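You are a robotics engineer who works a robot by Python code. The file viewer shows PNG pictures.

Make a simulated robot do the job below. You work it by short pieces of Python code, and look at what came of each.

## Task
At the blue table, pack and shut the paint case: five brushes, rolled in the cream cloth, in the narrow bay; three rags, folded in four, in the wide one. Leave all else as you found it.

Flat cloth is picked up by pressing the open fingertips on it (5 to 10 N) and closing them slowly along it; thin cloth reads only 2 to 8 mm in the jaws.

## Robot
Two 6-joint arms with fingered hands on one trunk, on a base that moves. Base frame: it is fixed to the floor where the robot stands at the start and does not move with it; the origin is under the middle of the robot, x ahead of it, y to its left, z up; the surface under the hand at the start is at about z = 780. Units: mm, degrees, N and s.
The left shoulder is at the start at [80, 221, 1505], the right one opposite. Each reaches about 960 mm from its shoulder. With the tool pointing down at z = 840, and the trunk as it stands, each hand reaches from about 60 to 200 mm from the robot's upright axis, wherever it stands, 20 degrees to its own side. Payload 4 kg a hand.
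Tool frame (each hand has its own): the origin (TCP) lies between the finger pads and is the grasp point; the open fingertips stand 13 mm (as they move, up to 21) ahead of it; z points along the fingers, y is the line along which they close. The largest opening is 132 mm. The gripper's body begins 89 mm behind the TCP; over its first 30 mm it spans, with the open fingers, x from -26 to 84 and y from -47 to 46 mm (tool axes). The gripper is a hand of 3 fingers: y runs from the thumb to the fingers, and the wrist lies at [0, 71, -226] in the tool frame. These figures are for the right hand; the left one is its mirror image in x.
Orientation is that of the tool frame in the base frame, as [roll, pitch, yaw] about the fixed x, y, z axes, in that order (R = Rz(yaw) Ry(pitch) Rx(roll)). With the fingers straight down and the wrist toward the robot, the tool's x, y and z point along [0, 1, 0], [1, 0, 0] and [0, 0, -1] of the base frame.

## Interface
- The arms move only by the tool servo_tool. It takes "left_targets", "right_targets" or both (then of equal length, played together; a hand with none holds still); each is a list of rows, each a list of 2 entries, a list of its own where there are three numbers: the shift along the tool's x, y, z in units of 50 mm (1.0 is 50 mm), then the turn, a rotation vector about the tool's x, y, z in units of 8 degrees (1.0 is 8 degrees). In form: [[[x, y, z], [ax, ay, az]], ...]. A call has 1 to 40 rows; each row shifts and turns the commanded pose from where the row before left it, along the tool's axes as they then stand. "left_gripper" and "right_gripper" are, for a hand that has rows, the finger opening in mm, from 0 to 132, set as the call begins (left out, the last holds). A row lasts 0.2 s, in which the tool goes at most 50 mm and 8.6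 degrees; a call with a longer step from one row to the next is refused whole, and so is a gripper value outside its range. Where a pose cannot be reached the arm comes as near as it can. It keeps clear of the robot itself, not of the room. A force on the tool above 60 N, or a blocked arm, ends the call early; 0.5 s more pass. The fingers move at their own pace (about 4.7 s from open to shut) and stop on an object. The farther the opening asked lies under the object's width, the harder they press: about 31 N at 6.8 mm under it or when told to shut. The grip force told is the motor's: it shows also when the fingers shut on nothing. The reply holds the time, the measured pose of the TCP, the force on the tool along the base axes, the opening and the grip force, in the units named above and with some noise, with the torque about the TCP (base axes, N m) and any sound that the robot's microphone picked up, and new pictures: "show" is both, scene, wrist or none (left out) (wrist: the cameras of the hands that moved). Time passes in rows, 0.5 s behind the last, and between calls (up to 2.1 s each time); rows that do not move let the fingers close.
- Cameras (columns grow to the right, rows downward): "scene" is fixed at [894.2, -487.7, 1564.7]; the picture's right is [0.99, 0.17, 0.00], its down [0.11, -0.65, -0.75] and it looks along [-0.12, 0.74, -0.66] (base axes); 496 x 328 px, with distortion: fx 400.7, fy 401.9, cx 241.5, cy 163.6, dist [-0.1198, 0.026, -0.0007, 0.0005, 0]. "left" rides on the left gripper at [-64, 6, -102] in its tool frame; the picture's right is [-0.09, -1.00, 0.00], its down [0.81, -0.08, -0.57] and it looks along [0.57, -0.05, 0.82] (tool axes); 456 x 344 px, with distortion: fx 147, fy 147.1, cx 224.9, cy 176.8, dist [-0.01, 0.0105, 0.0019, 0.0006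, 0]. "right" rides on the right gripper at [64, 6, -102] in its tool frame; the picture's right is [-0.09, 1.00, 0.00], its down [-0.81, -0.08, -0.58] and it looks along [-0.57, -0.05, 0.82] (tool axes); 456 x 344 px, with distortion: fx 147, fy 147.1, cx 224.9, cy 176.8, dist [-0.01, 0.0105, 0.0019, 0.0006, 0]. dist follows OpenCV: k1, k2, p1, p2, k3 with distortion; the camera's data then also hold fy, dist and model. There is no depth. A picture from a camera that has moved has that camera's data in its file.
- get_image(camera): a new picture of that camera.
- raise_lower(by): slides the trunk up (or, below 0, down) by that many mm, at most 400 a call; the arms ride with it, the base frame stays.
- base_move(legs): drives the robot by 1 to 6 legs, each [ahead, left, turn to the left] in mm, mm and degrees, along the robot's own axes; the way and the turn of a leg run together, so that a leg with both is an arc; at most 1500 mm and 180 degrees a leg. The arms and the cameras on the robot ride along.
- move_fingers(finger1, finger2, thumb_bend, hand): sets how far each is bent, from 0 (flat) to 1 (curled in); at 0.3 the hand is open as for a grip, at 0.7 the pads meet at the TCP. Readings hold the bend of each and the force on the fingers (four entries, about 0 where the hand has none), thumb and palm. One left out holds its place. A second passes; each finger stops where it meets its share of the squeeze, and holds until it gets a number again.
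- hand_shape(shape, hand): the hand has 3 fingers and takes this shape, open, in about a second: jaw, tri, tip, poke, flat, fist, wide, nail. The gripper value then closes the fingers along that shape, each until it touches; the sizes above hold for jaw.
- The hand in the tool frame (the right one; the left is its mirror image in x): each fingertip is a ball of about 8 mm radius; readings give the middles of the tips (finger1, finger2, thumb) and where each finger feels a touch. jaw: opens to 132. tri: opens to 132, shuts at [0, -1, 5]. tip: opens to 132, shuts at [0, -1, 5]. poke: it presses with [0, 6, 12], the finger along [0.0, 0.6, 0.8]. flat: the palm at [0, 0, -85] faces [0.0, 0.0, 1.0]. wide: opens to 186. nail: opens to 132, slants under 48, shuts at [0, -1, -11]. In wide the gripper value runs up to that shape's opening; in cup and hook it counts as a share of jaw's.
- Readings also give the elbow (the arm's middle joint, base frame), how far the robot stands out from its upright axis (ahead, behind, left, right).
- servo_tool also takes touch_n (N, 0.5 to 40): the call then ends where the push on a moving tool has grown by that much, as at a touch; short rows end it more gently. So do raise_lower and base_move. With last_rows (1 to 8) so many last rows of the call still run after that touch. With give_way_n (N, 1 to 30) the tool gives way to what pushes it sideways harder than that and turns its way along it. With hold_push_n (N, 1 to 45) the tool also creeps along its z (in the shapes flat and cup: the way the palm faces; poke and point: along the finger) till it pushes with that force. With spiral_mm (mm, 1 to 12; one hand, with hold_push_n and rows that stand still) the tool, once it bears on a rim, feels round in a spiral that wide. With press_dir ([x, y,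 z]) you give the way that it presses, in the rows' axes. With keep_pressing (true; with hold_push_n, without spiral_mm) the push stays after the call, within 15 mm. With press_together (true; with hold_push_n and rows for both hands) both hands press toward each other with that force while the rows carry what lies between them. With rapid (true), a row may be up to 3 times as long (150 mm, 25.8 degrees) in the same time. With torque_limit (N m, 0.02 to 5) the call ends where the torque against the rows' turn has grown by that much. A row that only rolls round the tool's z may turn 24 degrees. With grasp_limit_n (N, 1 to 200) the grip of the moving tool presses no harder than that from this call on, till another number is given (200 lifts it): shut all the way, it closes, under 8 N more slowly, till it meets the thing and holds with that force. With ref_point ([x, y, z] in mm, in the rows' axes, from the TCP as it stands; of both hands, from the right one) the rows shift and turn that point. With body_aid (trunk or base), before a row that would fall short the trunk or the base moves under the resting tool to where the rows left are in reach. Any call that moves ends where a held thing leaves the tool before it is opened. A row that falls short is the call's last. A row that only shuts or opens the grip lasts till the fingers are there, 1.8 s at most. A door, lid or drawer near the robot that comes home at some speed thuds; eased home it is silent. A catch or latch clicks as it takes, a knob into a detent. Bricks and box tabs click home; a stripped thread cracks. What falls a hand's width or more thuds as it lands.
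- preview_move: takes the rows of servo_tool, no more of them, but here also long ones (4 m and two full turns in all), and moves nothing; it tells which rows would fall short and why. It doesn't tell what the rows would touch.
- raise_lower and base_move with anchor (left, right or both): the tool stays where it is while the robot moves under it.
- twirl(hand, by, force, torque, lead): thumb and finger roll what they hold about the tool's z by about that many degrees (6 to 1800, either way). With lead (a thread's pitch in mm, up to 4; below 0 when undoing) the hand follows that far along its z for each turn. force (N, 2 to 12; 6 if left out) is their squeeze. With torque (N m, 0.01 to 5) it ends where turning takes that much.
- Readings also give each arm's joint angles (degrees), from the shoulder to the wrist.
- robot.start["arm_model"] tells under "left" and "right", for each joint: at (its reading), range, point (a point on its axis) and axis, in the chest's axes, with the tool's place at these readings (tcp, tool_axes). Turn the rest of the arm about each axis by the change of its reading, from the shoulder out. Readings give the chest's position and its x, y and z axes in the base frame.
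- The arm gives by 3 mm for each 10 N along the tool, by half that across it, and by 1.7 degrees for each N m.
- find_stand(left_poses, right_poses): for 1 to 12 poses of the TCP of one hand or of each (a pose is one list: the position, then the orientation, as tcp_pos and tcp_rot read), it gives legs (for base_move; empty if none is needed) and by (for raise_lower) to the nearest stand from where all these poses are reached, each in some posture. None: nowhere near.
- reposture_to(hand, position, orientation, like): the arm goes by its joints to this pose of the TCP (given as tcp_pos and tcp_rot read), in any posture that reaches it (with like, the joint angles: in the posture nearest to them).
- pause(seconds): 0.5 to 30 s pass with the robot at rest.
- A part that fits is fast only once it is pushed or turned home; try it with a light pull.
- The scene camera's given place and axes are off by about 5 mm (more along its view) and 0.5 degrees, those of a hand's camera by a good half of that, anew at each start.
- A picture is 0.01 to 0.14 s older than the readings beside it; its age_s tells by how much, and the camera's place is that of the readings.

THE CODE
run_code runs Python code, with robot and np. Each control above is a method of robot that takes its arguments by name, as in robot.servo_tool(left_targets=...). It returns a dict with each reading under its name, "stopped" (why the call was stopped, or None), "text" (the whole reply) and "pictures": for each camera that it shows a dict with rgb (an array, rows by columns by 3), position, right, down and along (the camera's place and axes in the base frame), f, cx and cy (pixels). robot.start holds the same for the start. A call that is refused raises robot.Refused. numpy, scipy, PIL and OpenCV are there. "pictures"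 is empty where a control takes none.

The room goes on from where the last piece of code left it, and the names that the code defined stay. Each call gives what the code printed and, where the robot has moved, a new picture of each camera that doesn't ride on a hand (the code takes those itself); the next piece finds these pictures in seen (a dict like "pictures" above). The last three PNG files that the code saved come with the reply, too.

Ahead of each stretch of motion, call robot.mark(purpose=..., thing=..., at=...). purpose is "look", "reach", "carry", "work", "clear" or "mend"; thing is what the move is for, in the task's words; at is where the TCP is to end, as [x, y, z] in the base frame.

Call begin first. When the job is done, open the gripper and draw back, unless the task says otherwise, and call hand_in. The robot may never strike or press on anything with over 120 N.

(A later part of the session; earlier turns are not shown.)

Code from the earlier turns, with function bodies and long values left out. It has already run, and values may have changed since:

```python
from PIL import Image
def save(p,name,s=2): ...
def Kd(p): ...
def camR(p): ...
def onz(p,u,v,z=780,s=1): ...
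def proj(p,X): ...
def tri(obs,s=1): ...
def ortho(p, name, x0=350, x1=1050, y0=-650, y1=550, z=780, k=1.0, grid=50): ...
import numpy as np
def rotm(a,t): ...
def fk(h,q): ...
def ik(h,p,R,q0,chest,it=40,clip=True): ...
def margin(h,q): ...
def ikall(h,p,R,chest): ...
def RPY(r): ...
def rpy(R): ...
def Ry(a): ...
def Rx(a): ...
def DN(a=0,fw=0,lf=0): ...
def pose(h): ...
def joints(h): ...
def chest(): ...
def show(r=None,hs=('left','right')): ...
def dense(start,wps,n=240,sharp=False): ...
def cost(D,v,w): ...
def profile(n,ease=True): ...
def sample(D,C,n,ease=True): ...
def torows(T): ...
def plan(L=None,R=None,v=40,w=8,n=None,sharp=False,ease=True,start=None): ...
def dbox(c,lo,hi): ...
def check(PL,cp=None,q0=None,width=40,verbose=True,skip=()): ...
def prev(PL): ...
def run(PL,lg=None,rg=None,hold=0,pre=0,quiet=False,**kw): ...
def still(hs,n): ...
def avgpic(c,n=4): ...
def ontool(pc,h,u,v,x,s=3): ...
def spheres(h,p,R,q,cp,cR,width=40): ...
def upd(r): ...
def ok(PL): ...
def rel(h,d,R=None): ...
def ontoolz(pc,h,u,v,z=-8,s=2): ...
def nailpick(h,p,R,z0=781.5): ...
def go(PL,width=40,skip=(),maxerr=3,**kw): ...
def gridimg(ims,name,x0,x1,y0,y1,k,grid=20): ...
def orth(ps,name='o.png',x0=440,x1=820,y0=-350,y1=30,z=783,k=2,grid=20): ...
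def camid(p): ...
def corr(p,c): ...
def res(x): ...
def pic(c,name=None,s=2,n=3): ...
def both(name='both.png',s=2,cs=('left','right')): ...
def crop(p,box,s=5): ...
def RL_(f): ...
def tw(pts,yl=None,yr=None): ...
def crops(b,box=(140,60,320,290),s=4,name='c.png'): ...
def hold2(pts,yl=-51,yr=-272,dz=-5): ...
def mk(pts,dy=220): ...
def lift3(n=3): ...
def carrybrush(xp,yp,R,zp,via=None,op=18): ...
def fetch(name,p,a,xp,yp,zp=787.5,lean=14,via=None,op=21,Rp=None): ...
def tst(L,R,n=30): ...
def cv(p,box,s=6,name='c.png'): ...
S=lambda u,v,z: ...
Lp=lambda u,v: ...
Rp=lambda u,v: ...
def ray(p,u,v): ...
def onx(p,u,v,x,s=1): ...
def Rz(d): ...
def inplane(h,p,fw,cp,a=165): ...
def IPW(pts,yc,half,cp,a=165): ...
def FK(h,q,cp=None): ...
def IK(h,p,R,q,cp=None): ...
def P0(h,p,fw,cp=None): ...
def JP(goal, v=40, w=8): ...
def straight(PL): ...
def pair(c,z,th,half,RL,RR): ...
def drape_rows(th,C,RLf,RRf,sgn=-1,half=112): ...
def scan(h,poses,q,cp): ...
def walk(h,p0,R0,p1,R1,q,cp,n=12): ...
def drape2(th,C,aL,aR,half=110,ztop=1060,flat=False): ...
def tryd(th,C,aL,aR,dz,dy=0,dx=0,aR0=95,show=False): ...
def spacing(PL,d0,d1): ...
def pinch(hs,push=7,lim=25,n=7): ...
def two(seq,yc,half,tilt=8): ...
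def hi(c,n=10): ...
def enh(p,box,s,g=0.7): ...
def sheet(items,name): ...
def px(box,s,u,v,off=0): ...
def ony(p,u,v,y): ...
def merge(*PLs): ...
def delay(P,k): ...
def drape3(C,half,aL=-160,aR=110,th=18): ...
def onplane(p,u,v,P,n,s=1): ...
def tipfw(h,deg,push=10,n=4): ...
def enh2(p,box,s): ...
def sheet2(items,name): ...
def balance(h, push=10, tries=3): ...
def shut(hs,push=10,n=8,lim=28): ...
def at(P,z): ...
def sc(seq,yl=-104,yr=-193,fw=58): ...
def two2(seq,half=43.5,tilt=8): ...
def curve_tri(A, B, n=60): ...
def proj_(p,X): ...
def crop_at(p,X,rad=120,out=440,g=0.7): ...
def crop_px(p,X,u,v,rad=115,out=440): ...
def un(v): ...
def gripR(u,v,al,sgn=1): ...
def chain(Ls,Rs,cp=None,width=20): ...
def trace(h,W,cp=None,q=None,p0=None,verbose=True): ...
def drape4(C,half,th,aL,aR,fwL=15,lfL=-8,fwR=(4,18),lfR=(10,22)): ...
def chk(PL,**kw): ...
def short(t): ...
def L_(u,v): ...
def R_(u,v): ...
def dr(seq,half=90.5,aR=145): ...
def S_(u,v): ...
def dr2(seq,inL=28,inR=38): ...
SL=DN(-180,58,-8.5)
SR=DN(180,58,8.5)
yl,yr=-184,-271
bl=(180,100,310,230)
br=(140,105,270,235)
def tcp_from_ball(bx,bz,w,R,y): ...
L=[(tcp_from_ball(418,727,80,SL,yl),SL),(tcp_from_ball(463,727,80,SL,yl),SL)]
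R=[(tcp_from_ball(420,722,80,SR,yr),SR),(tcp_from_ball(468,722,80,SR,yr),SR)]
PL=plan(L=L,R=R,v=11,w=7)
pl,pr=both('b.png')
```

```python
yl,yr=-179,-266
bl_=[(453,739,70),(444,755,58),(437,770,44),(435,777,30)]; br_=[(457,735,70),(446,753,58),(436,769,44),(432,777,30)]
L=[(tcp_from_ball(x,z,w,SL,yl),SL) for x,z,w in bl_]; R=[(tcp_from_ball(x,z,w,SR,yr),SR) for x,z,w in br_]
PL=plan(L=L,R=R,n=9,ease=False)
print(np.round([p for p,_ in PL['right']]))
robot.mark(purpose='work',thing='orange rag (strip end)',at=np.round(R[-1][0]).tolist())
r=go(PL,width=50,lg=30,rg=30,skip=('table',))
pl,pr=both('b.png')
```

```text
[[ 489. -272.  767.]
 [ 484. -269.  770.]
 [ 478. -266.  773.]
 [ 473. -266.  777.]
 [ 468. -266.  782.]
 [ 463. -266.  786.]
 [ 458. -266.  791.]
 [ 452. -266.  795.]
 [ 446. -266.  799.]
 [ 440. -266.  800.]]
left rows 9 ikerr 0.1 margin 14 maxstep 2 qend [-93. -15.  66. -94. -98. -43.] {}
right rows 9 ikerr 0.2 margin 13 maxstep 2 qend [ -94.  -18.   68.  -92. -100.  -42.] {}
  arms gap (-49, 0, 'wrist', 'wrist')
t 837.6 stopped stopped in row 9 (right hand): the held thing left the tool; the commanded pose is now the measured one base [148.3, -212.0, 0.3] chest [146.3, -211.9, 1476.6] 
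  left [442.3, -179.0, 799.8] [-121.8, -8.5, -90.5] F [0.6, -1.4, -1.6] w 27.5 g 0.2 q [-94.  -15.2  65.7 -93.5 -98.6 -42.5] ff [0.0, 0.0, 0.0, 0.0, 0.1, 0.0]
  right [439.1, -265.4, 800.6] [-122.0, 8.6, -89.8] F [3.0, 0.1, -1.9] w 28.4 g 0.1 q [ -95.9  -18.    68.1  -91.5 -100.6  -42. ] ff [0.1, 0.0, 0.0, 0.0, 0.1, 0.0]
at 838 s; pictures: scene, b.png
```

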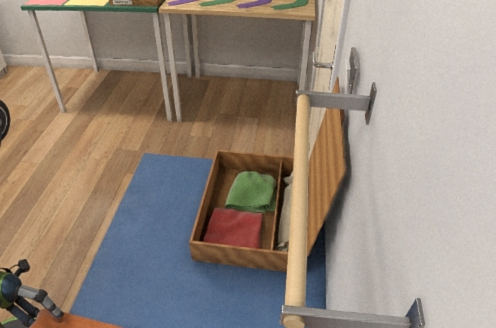

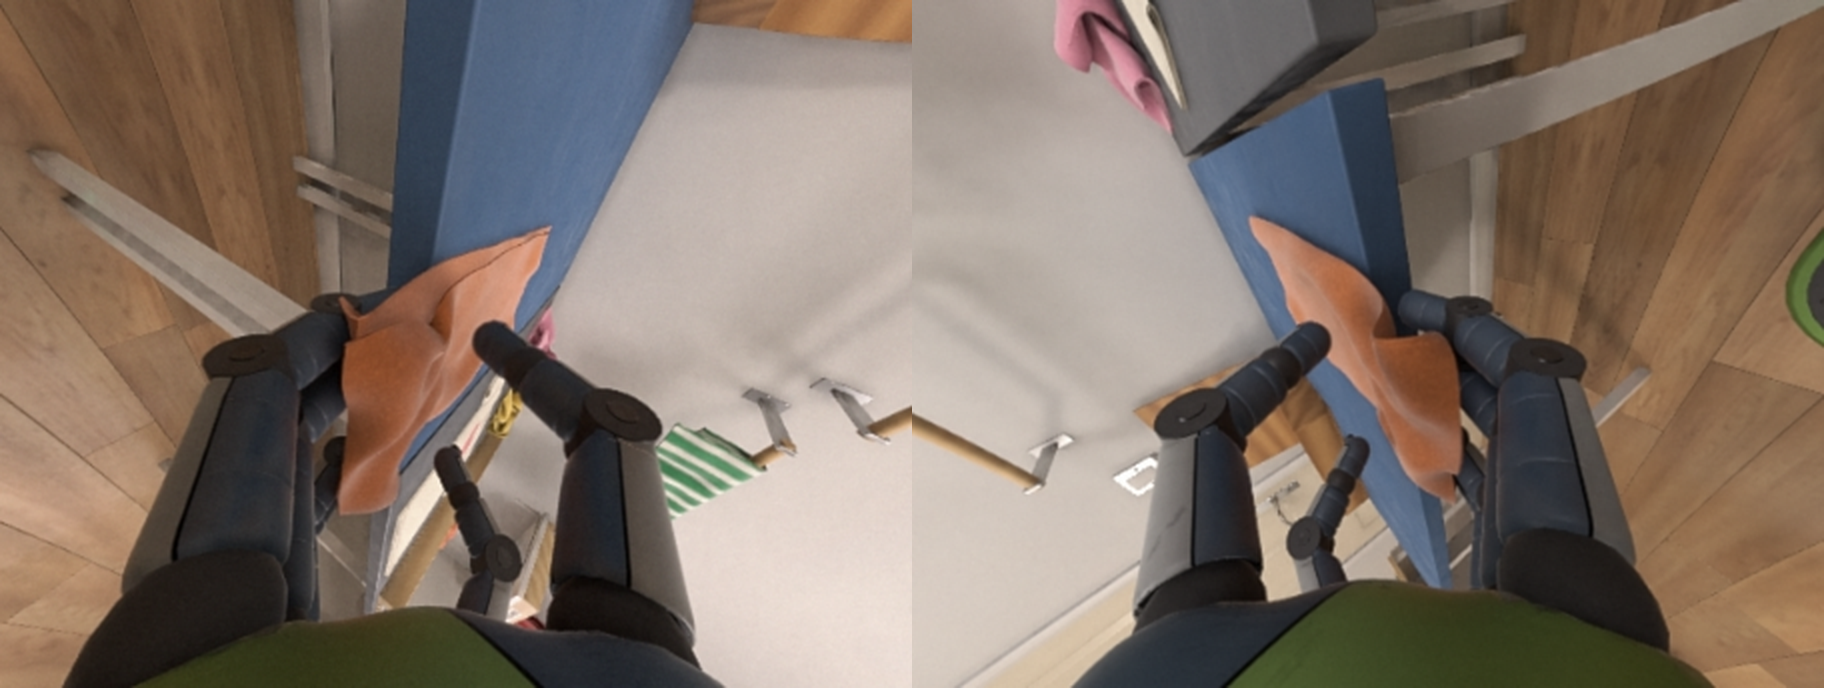

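```python
pl=hi('left'); pr=hi('right')
bl=(150,125,280,265); br=(180,125,310,265)
sheet([(pl,bl,7,0.7),(pr,br,7,0.7)],'c.png')
```

```text
at 838 s; pictures: c.png
```

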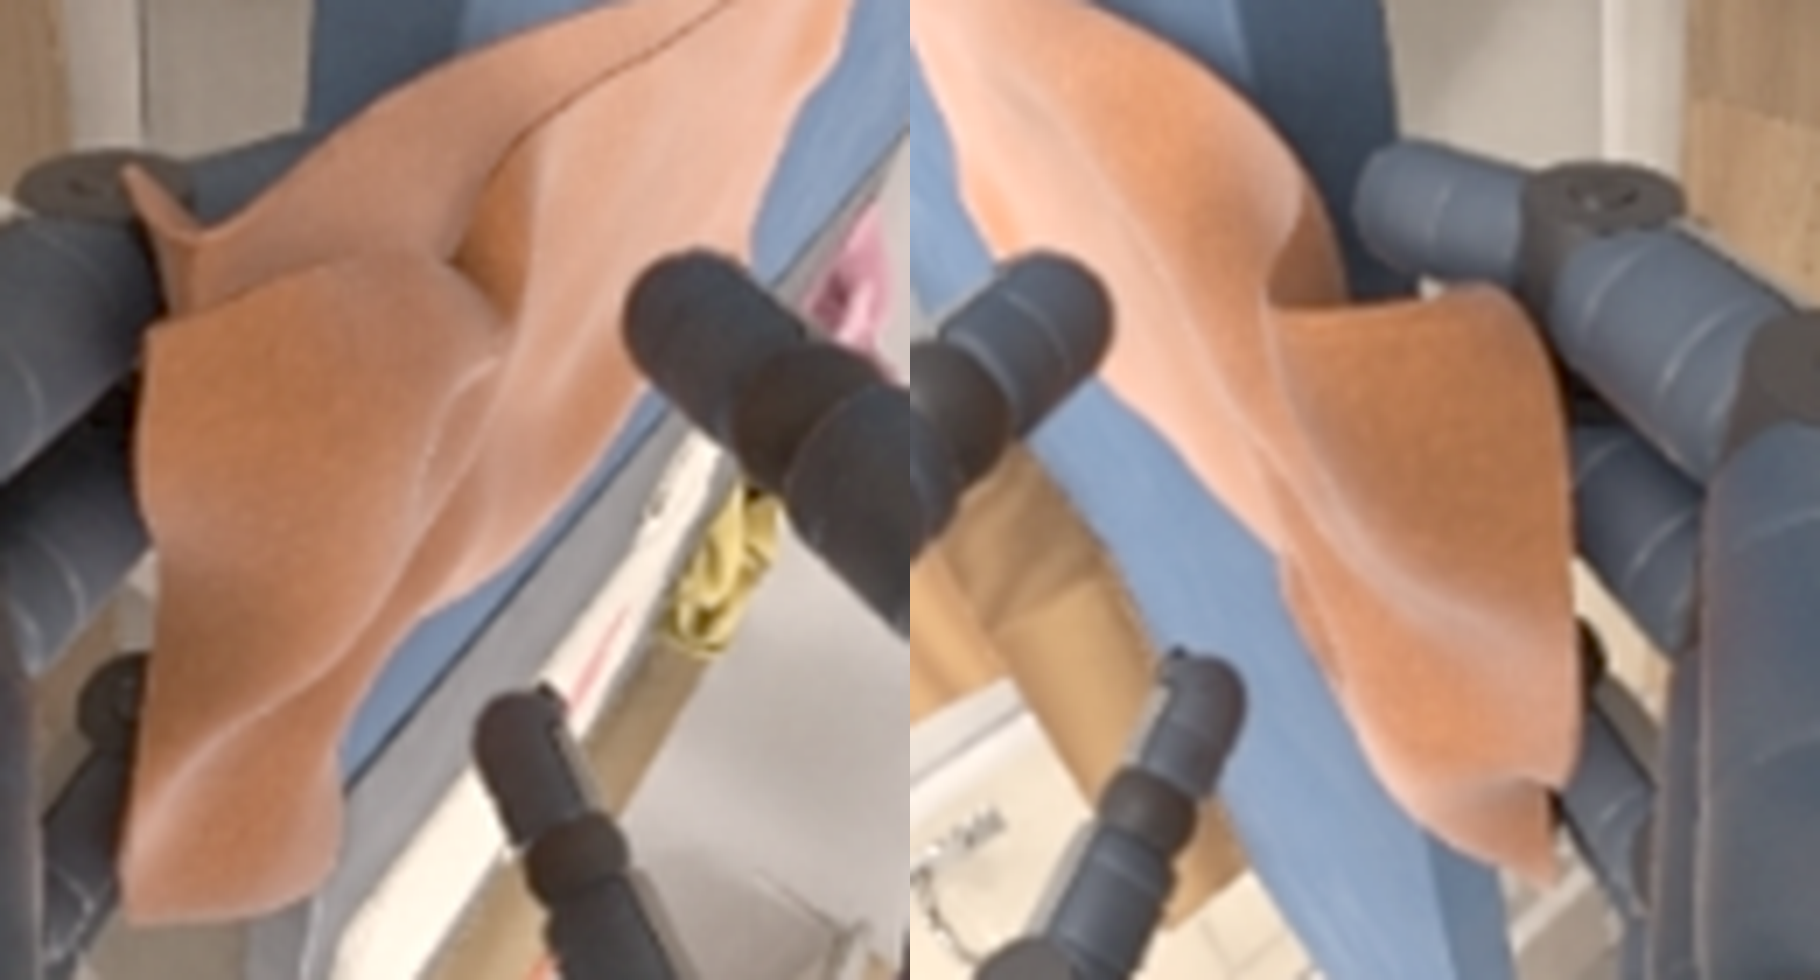

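```python
PL=plan(L=[((435,-178,790),SL)],R=[((432,-263,791),SR)],n=4,ease=False)
r=go(PL,width=15,lg=0,rg=0,hold=3,grasp_limit_n=25,skip=('table',))
print(r['left_fingertips'],r['right_fingertips'])
pl=hi('left'); pr=hi('right')
sheet([(pl,bl,7,0.7),(pr,br,7,0.7)],'c.png')
```

```text
left rows 4 ikerr 0.1 margin 12 maxstep 1 qend [ -95.  -14.   62.  -92. -100.  -41.] {}
right rows 4 ikerr 0.1 margin 10 maxstep 1 qend [ -97.  -16.   64.  -90. -101.  -40.] {}
  arms gap (-46, 4, 'wrist', 'wrist')
t 839.8 stopped None base [148.2, -211.9, 0.3] chest [146.6, -211.8, 1476.6] 
  left [434.9, -178.0, 789.9] [-121.9, -8.6, -90.0] F [0.5, -2.7, -0.8] w 0.0 g 25.4 q [ -96.4  -13.6   62.1  -91.2 -100.8  -40.6] ff [0.0, 0.1, 0.1, 0.0, 0.0, 0.0]
  right [432.1, -262.7, 791.0] [-122.1, 8.6, -89.8] F [3.7, 1.3, -1.0] w 0.0 g 24.9 q [ -98.3  -16.3   64.6  -89.6 -102.4  -40.2] ff [0.0, 0.1, 0.0, 0.1, 0.0, 0.1]
[[-11.9, 5.5, 6.4], [11.8, 5.2, 6.7], [0.9, -11.4, 5.2]] [[11.8, 4.7, 7.2], [-11.8, 5.4, 5.8], [-0.4, -6.7, 4.7]]
at 840 s; pictures: scene, c.png
```

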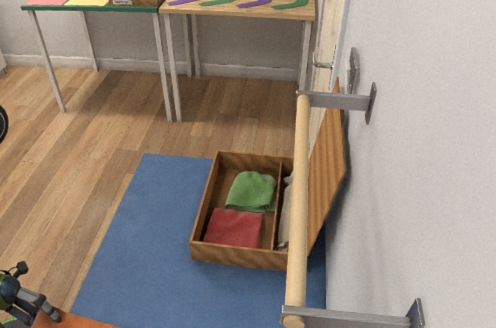

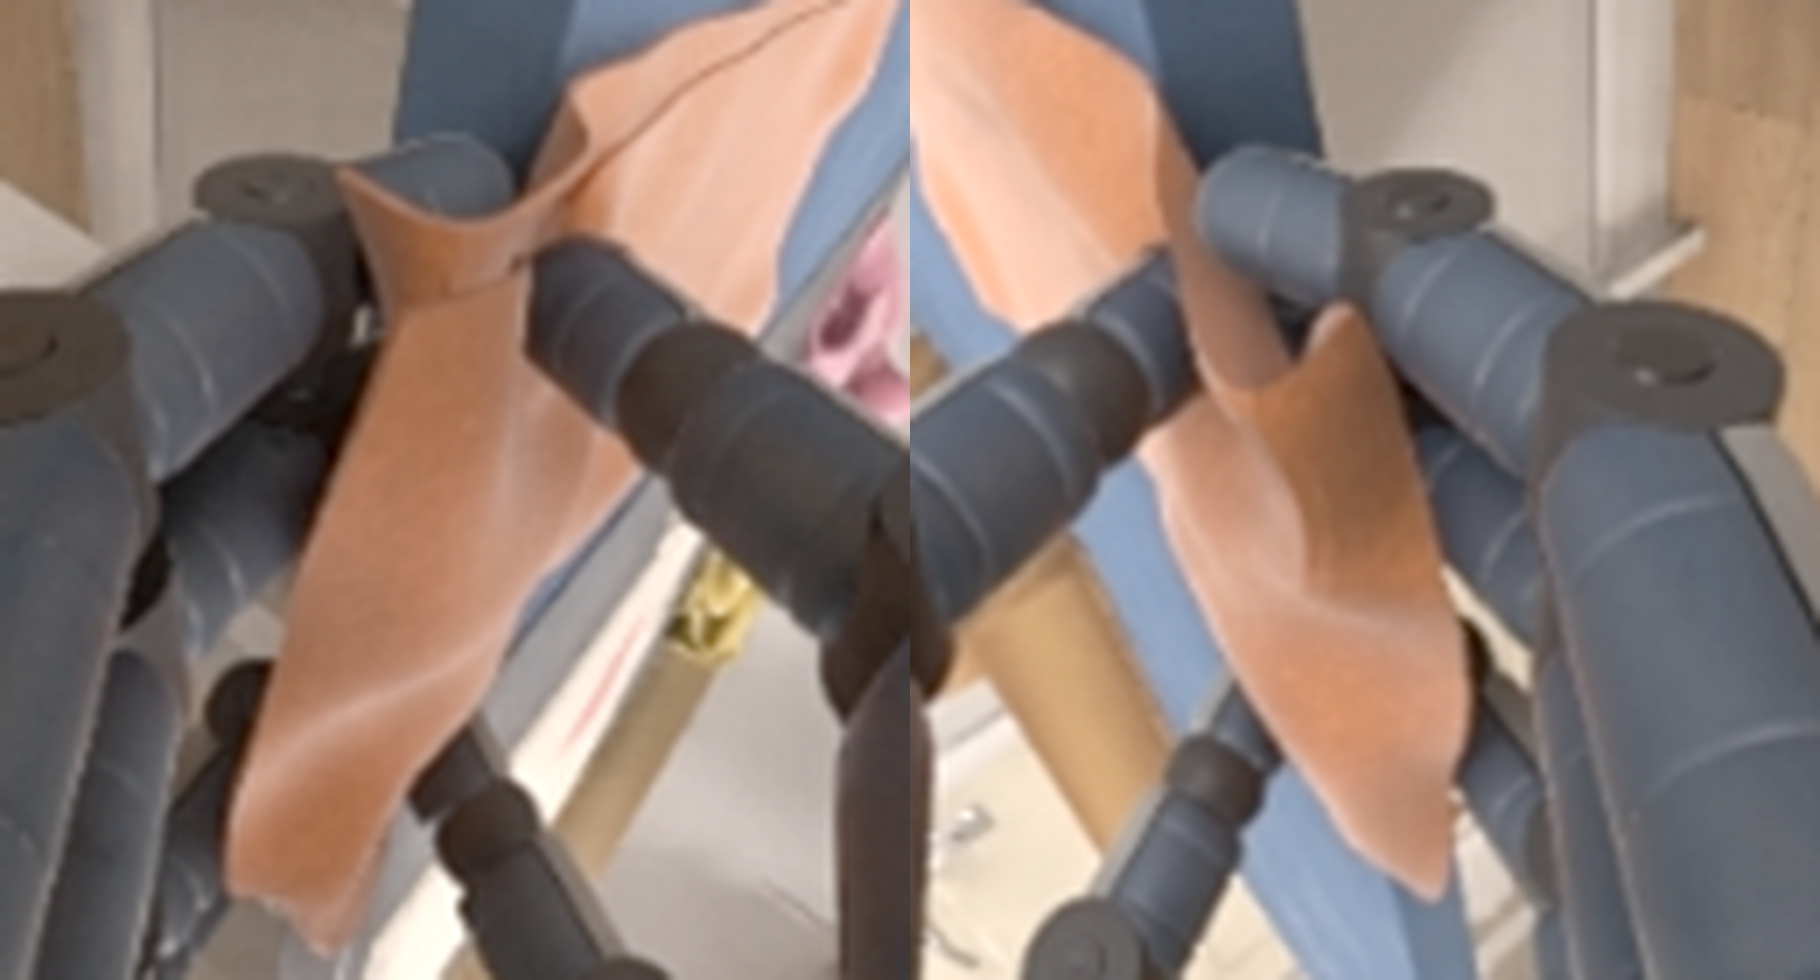

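```python
seq=[(447,830,52),(497,905,38),(577,1000,22),(668,1085,12),(728,1114,10)]
L,R=two2([(x,-220,z,0,0,fw) for x,z,fw in seq],half=41.7,tilt=8.8)
PL=plan(L=L,R=R,v=26,w=6)
robot.mark(purpose='carry',thing='orange rag',at=[728,-220,1114])
r=go(PL,width=5,skip=('table',))
pl,pr=both('b.png')
```

```text
left rows 20 ikerr 0.1 margin 13 maxstep 12 qend [ -22.   17.  114.  -12.  -81. -157.] {}
right rows 20 ikerr 0.1 margin 11 maxstep 12 qend [ -19.   15.  115.  -10.  -81. -158.] {}
  arms gap (-45, 0, 'wrist', 'wrist')
t 844.5 stopped None base [148.2, -211.9, 0.3] chest [149.5, -211.8, 1476.6] 
  left [729.0, -178.3, 1113.7] [-170.2, -8.9, -88.7] F [-0.1, -0.4, 0.2] w 0.0 g 25.2 q [ -22.3   16.   115.   -12.3  -81.7 -156.5] ff [0.0, 0.0, 0.1, 0.0, 0.0, 0.0]
  right [728.2, -263.0, 1114.7] [-170.0, 8.7, -91.1] F [0.2, 0.7, -1.3] w 0.0 g 24.8 q [ -19.4   14.8  117.   -10.6  -82.  -158.5] ff [0.0, 0.1, 0.0, 0.0, 0.0, 0.0]
at 845 s; pictures: scene, b.png
```

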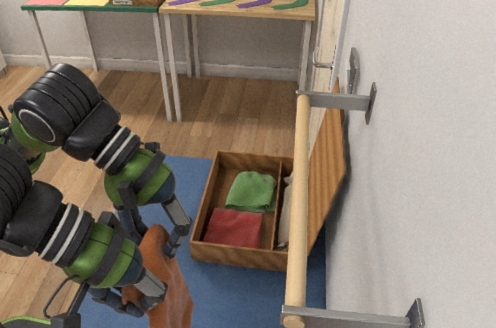

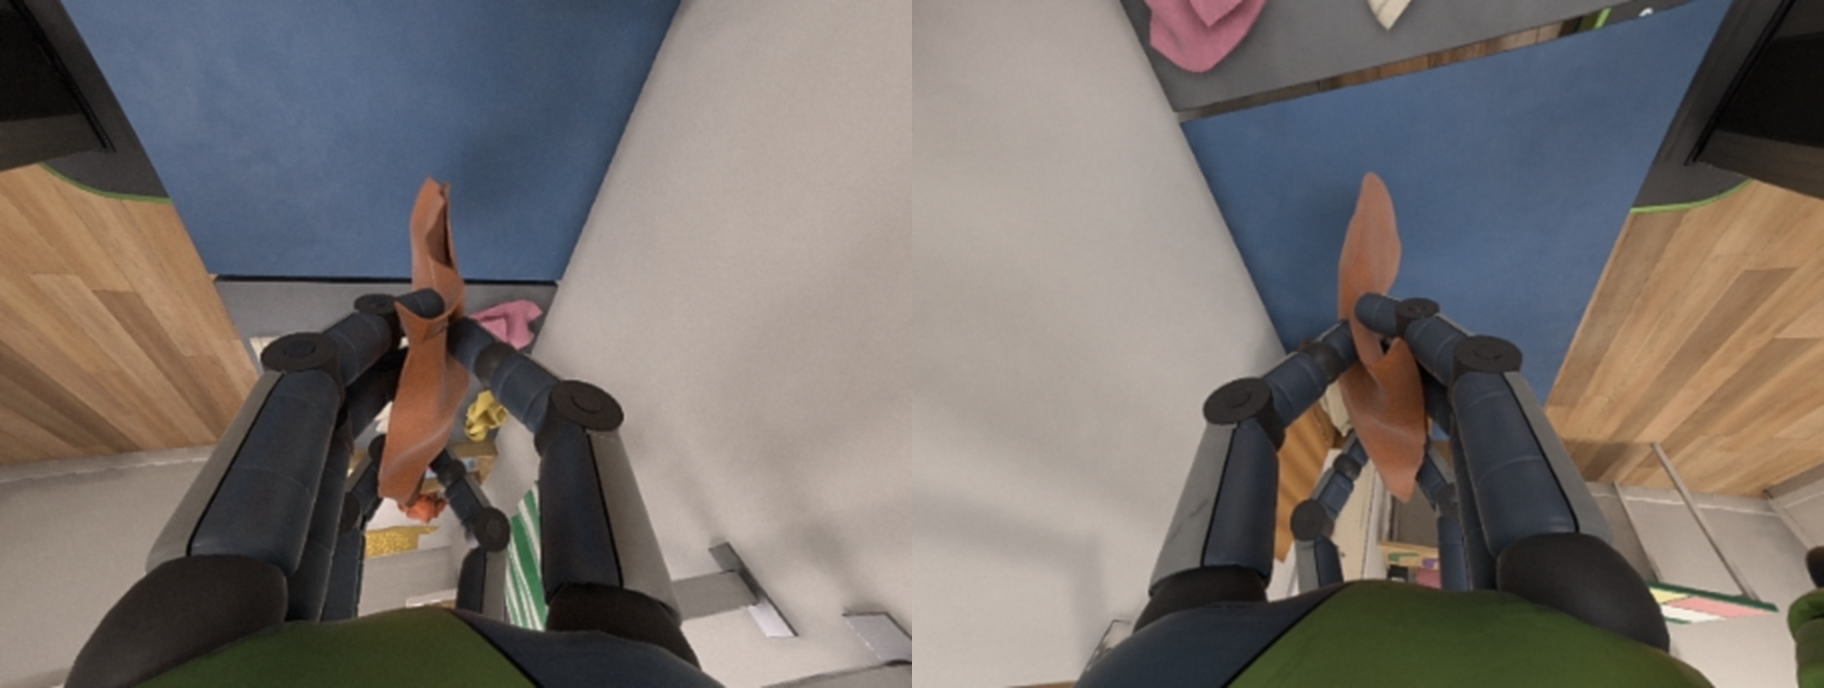

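```python
robot.mark(purpose='carry',thing='orange rag',at=[726,82,1114])
r=robot.base_move(legs=[[-2,352,0]]); upd(r); print(r['stopped'],pose('left')[0],pose('right')[0],chest()[0])
r_=None
ps=hi('scene'); pl,pr=both('b.png')
Image.fromarray(enh(ps,(130,100,310,280),5,0.7)).save('s.png')
```

```text
None [ 726.   166.8 1113.5] [ 724.7   82.  1114.2] [ 145.8  133.4 1476.6]
at 847 s; pictures: scene, b.png, s.png
```

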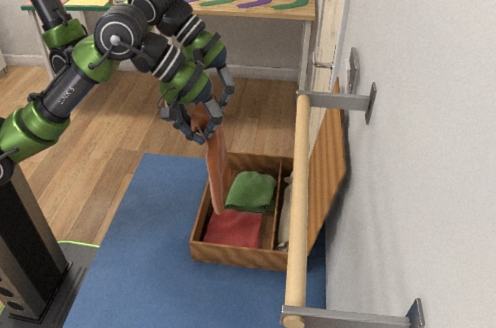

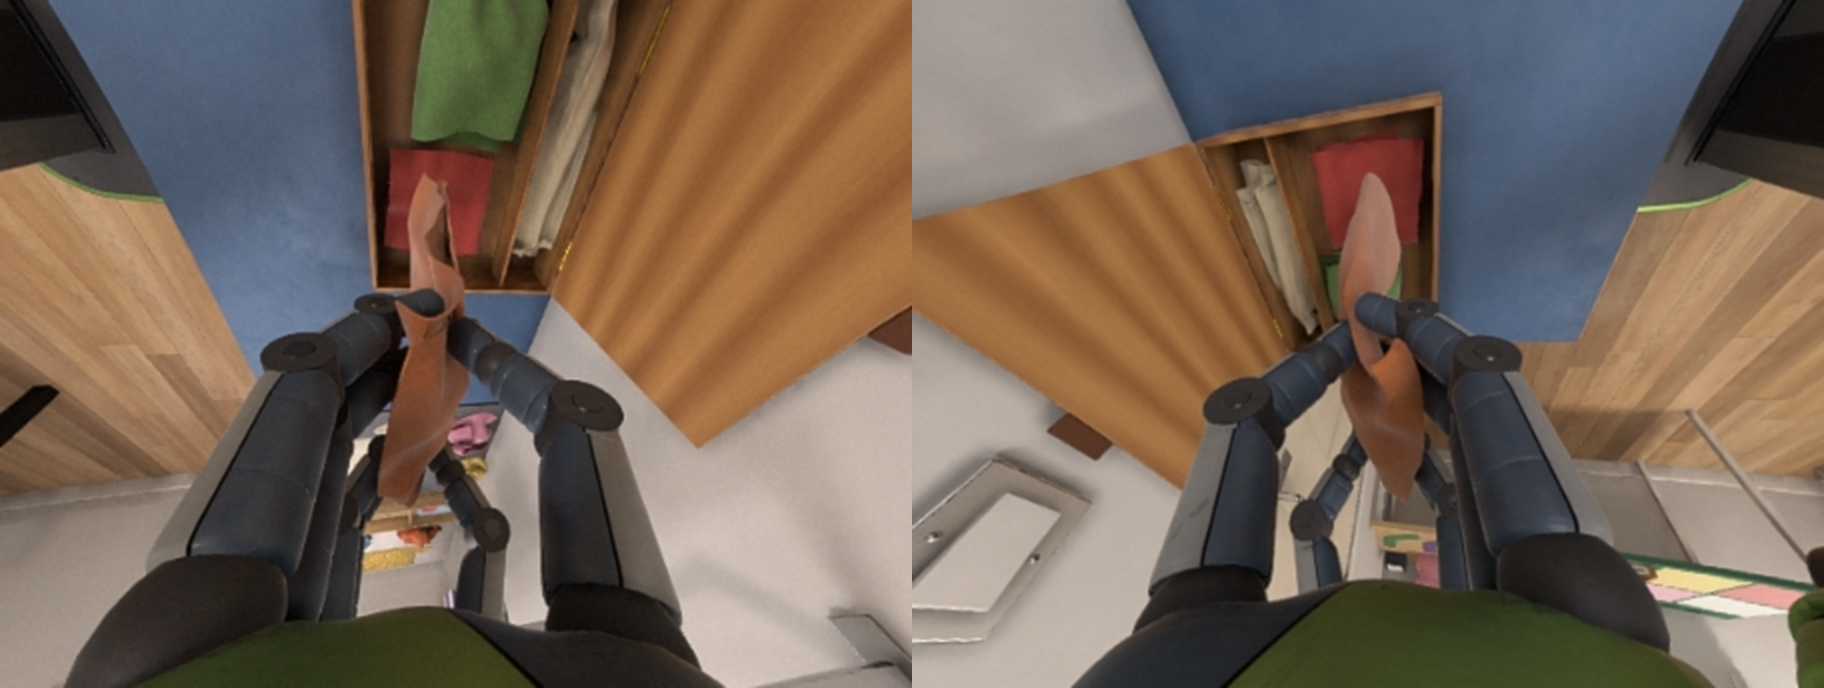

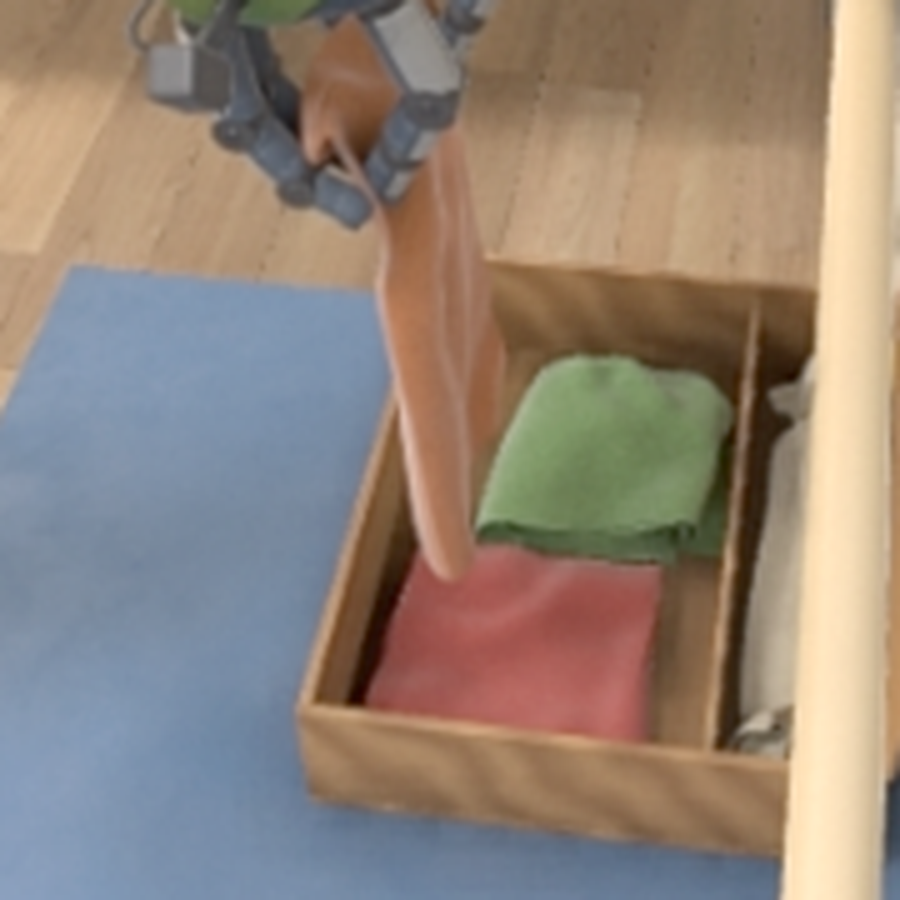

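```python
def S_(u,v): return (ps,)+px((130,100,310,280),5,u,v)
def H(p,u,v): return (p,(u+.5)/2-.5,(v+.5)/2-.5)
print('right lower',tri([S_(450,582),H(pr,1370-912,172)]))
print('left lower',tri([S_(503,345),H(pl,428,173)]),tri([S_(503,345),H(pl,446,182)]))
print('red',tri([S_(660,567),H(pl,494,157)]),tri([H(pl,386,245),H(pr,1424-912,139)]),tri([H(pl,474,254),H(pr,1312-912,153)]))
print('tab',tri([H(pl,868,335),H(pr,1093-912,460)]))
```

```text
right lower (array([751.3,  71.4, 897.5]), [0.0, 0.0])
left lower (array([746.7, 191.9, 927.4]), [6.3, 6.3]) (array([754.5, 186.8, 934.2]), [0.4, 0.4])
red (array([834. , 186. , 794.5]), [1.7, 1.7]) (array([705.5,  67.1, 793. ]), [1.5, 1.5]) (array([834.7,  64.9, 800. ]), [0.8, 0.8])
tab (array([ 936.2,  185.4, 1131.1]), [7.4, 7.4])
at 847 s; pictures: none, as the robot has not moved
```

```python
print(onz(*H(pl,428,173),897))
seq=[(716,1062,3),(714,1022,0),(728,1008,0),(766,984,0),(810,950,2),(842,916,6)]
L,R=two2([(x,123,z,0,0,fw) for x,z,fw in seq],half=42,tilt=8.8)
PL=plan(L=L,R=R,v=15,w=6)
robot.mark(purpose='work',thing='orange rag (second fold)',at=[842,123,916])
r=go(PL,width=5)
ps=hi('scene'); pl,pr=both('b.png')
Image.fromarray(enh(ps,(180,150,300,270),7,0.7)).save('s.png')
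```

```text
[744.4 183.7 897. ]
left rows 20 ikerr 0.3 margin 15 maxstep 4 qend [ -17.   28.   63.   -9.  -45. -155.] {}
right rows 20 ikerr 0.3 margin 12 maxstep 4 qend [ -14.   26.   65.   -7.  -46. -158.] {}
  arms gap (-19, 0, 'wrist', 'wrist')
t 852.9 stopped None base [138.2, 137.4, 0.4] chest [147.0, 137.1, 1476.6] 
  left [842.1, 167.8, 916.0] [-174.0, -8.9, -89.0] F [0.2, -0.6, 0.3] w 0.0 g 25.1 q [ -17.1   26.9   65.    -9.6  -45.8 -154.6] ff [0.0, 0.0, 0.0, 0.1, 0.0, 0.0]
  right [841.5, 83.0, 916.4] [-174.2, 8.9, -91.1] F [0.3, 1.4, -1.1] w 0.0 g 25.2 q [ -14.3   25.3   67.5   -7.2  -46.7 -157.9] ff [0.0, 0.0, 0.0, 0.1, 0.1, 0.0]
at 853 s; pictures: scene, b.png, s.png
```

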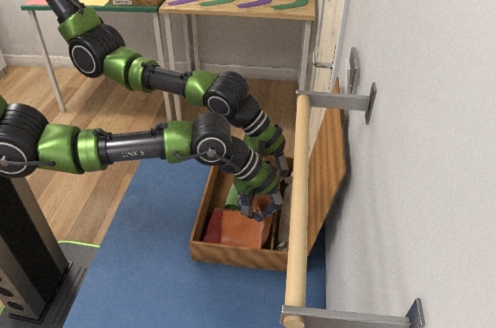

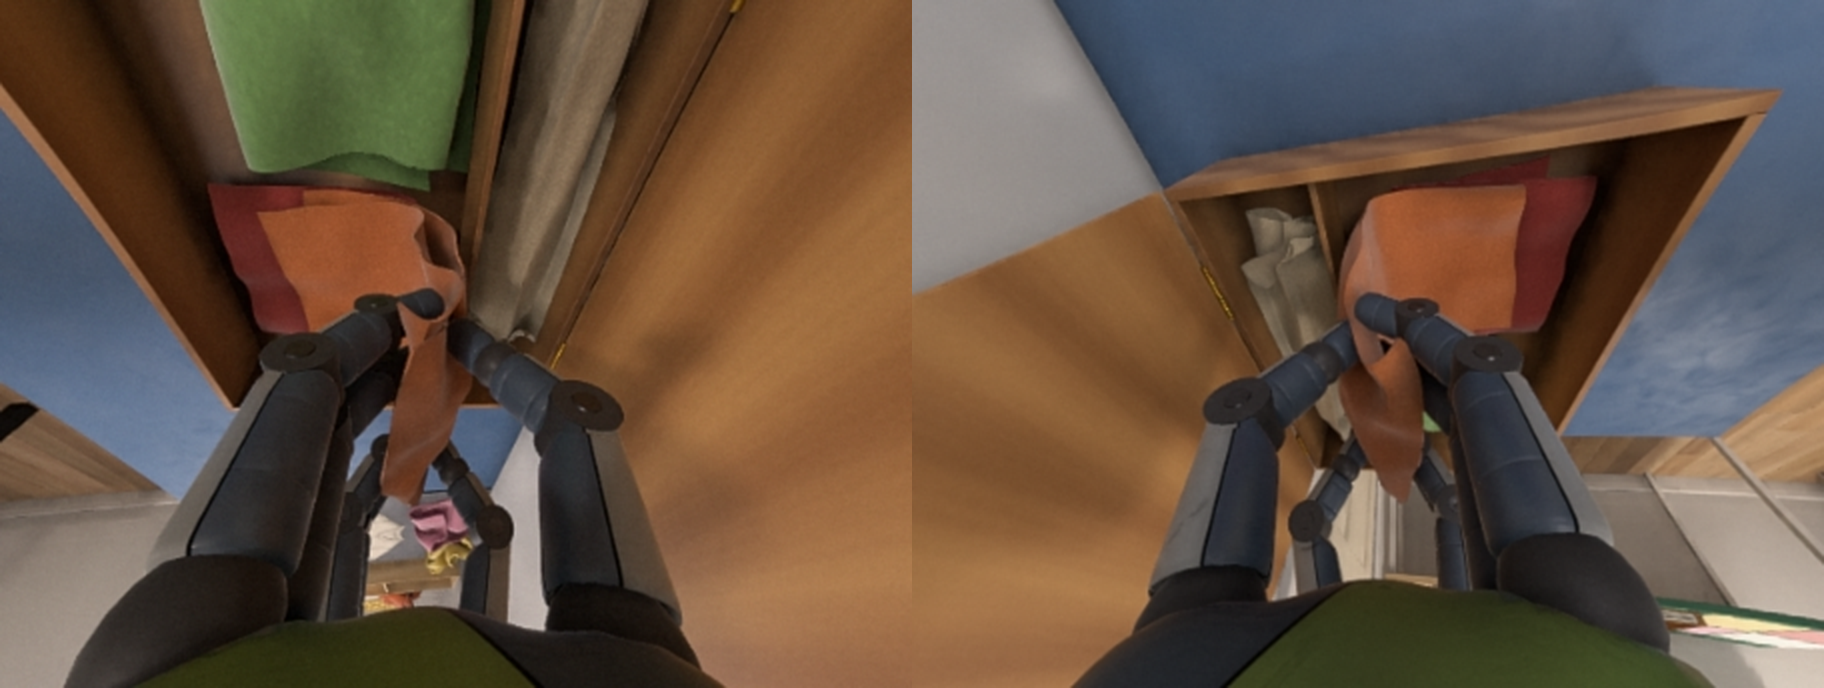

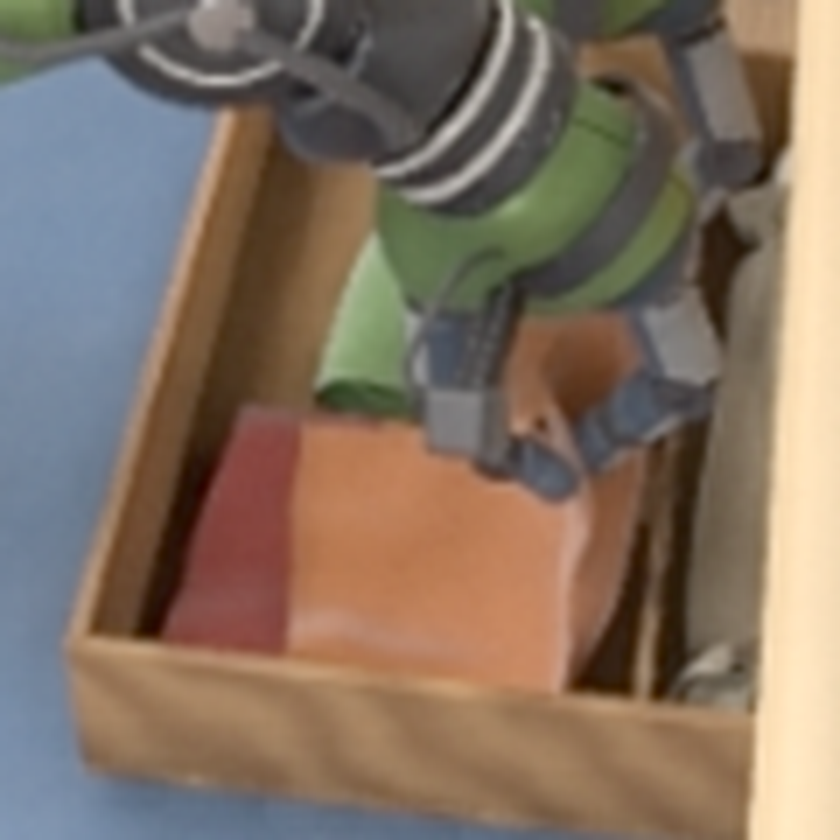

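```python
print('left corners',onz(*H(pl,257,213),802),onz(*H(pl,302,192),800),'bend',onz(*H(pl,420,207),804),onz(*H(pl,455,230),815))
print('right corner',onz(*H(pr,1526-912,185),803),'bend',onz(*H(pr,1372-912,198),806))
print('red',onz(*H(pl,208,183),795),onz(*H(pr,1598-912,176),795))
sheet([(pl,(95,80,250,200),6,0.7),(pr,(200,70,355,190),6,0.7)],'c.png')
```

```text
left corners [736.4 170.5 802. ] [765.1 184.8 800. ] bend [836.7 184.2 804. ] [859.3 175.9 815. ]
right corner [749.7  63.6 803. ] bend [842.4  60.9 806. ]
red [711.1 182.7 795. ] [706.9  65.3 795. ]
at 853 s; pictures: c.png
```

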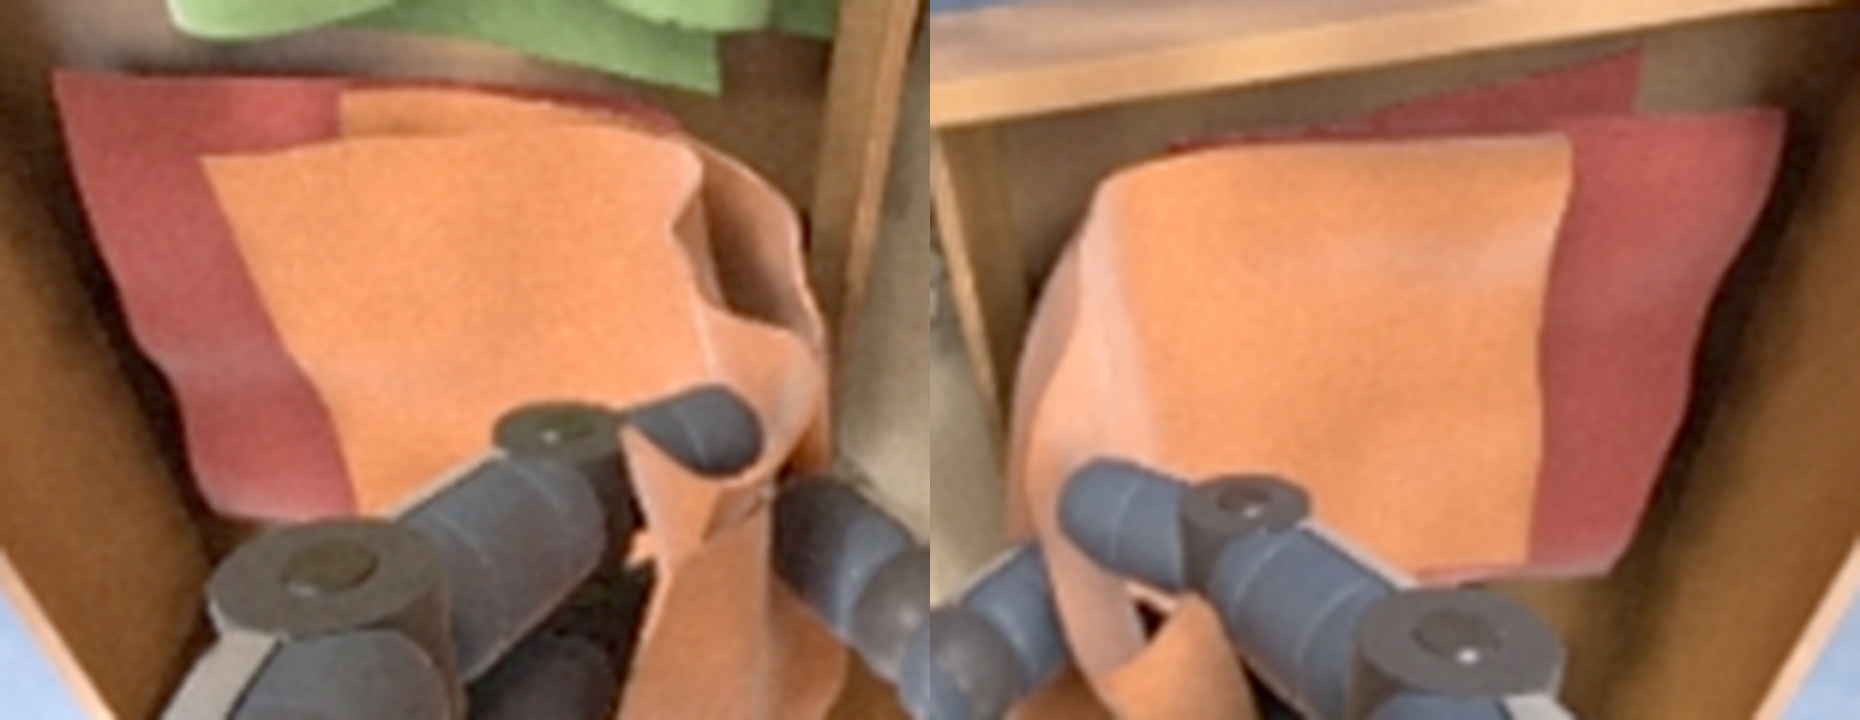

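```python
seq=[(808,955,2),(760,1000,0),(715,1028,-2),(694,1030,-3)]
L,R=two2([(x,124,z,0,0,fw) for x,z,fw in seq],half=42,tilt=8.8)
PL=plan(L=L,R=R,v=17,w=6)
robot.mark(purpose='mend',thing='orange rag (landed too far back)',at=[694,124,1030])
r=go(PL,width=5,quiet=True)
ps=hi('scene'); pl,pr=both('b.png')
Image.fromarray(enh(ps,(160,130,280,270),7,0.7)).save('s.png')
```

```text
left rows 14 ikerr 0.3 margin 15 maxstep 4 qend [ -21.   14.  105.   -6.  -82. -156.] {}
right rows 14 ikerr 0.3 margin 12 maxstep 4 qend [ -17.   12.  107.   -4.  -82. -159.] {}
  arms gap (-15, 1, 'wrist', 'wrist')
at 856 s; pictures: scene, b.png, s.png
```

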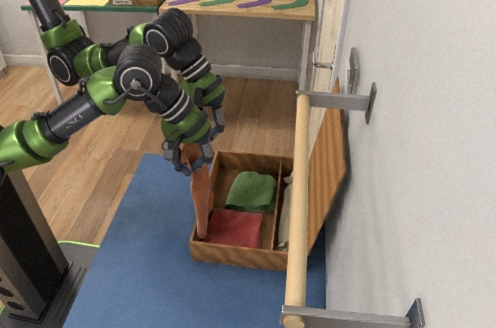

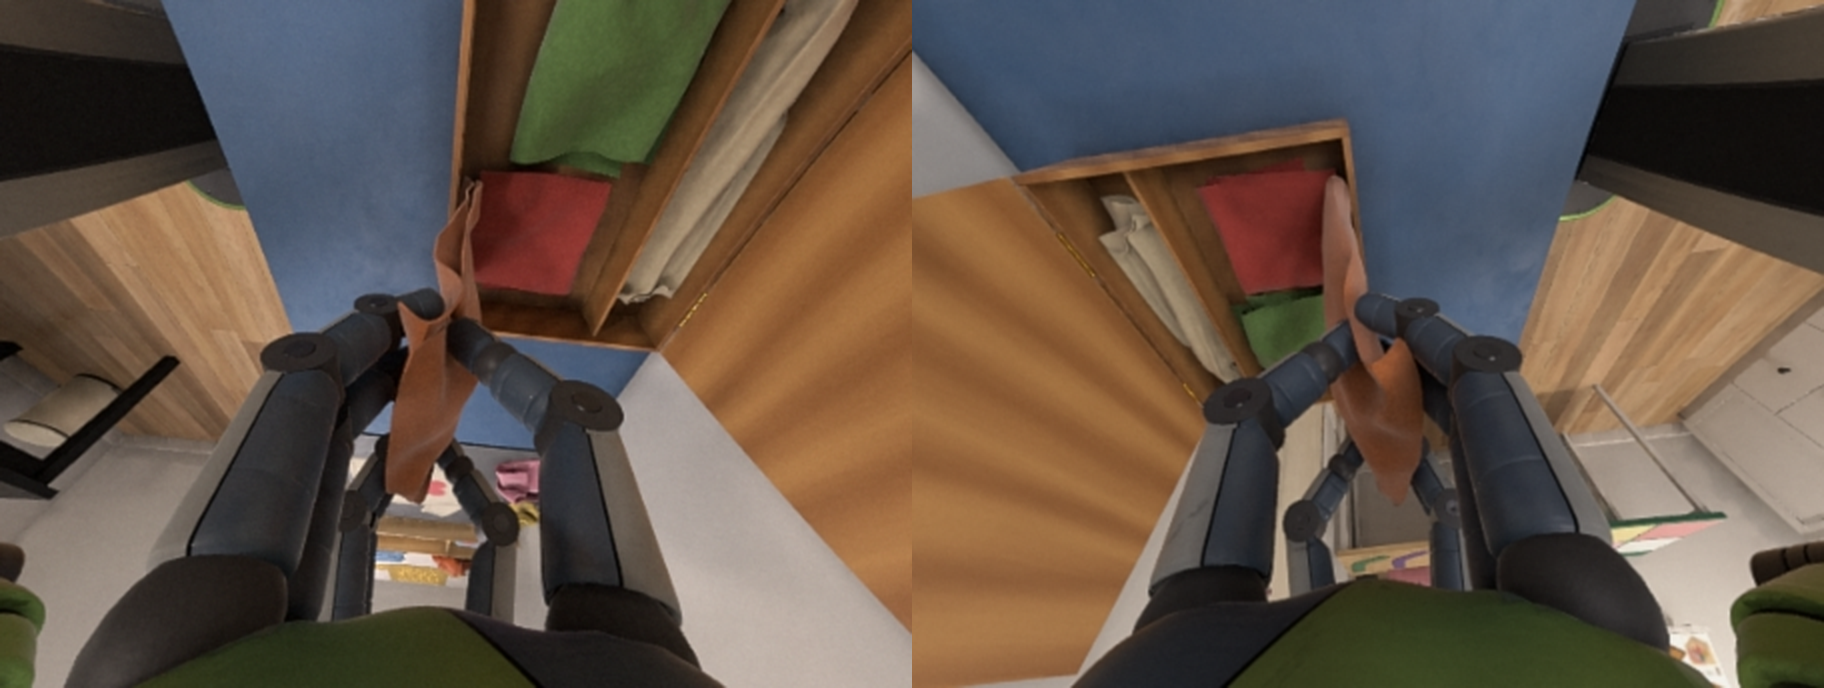

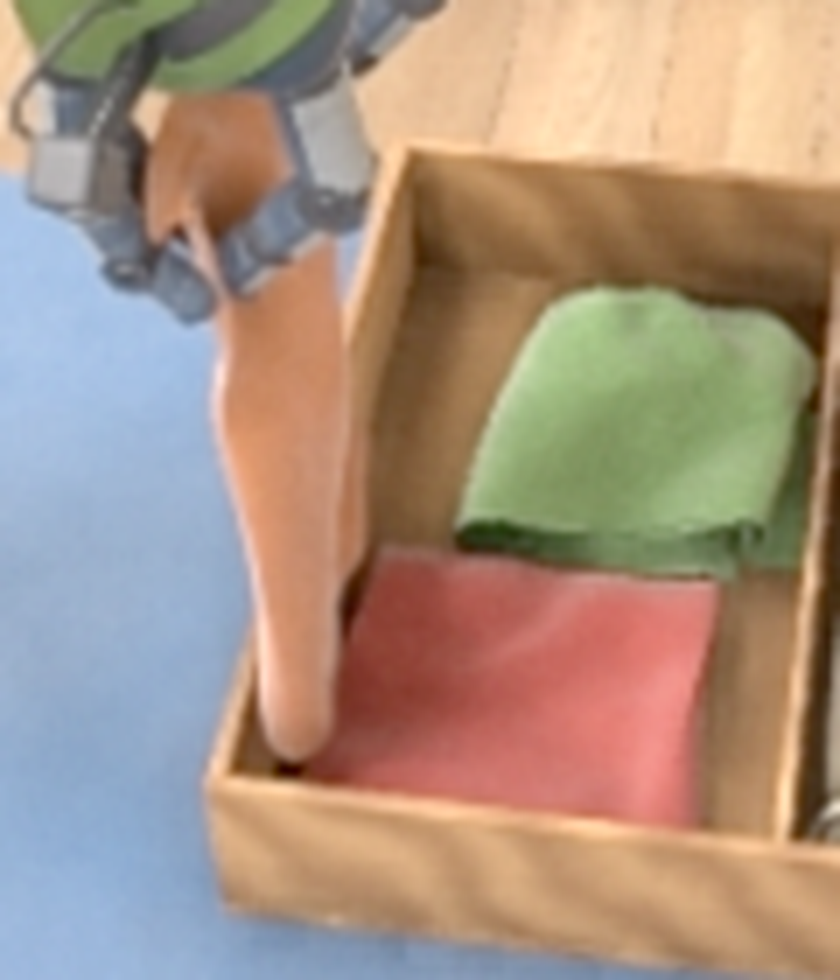

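```python
seq=[(701,1018,-3),(714,1003,-2),(746,978,0),(787,944,2),(822,912,6)]
L,R=two2([(x,124,z,0,0,fw) for x,z,fw in seq],half=42,tilt=8.8)
PL=plan(L=L,R=R,v=14,w=6)
robot.mark(purpose='work',thing='orange rag (second fold)',at=[822,124,912])
r=go(PL,width=5,quiet=True)
ps=hi('scene'); pl,pr=both('b.png')
sheet([(pl,(95,80,250,200),6,0.7),(pr,(200,70,355,190),6,0.7)],'c.png')
```

```text
left rows 15 ikerr 0.3 margin 15 maxstep 3 qend [ -18.   25.   68.  -10.  -46. -154.] {}
right rows 15 ikerr 0.3 margin 13 maxstep 3 qend [ -15.   23.   70.   -7.  -47. -158.] {}
  arms gap (-16, 15, 'wrist', 'wrist')
at 860 s; pictures: scene, b.png, c.png
```

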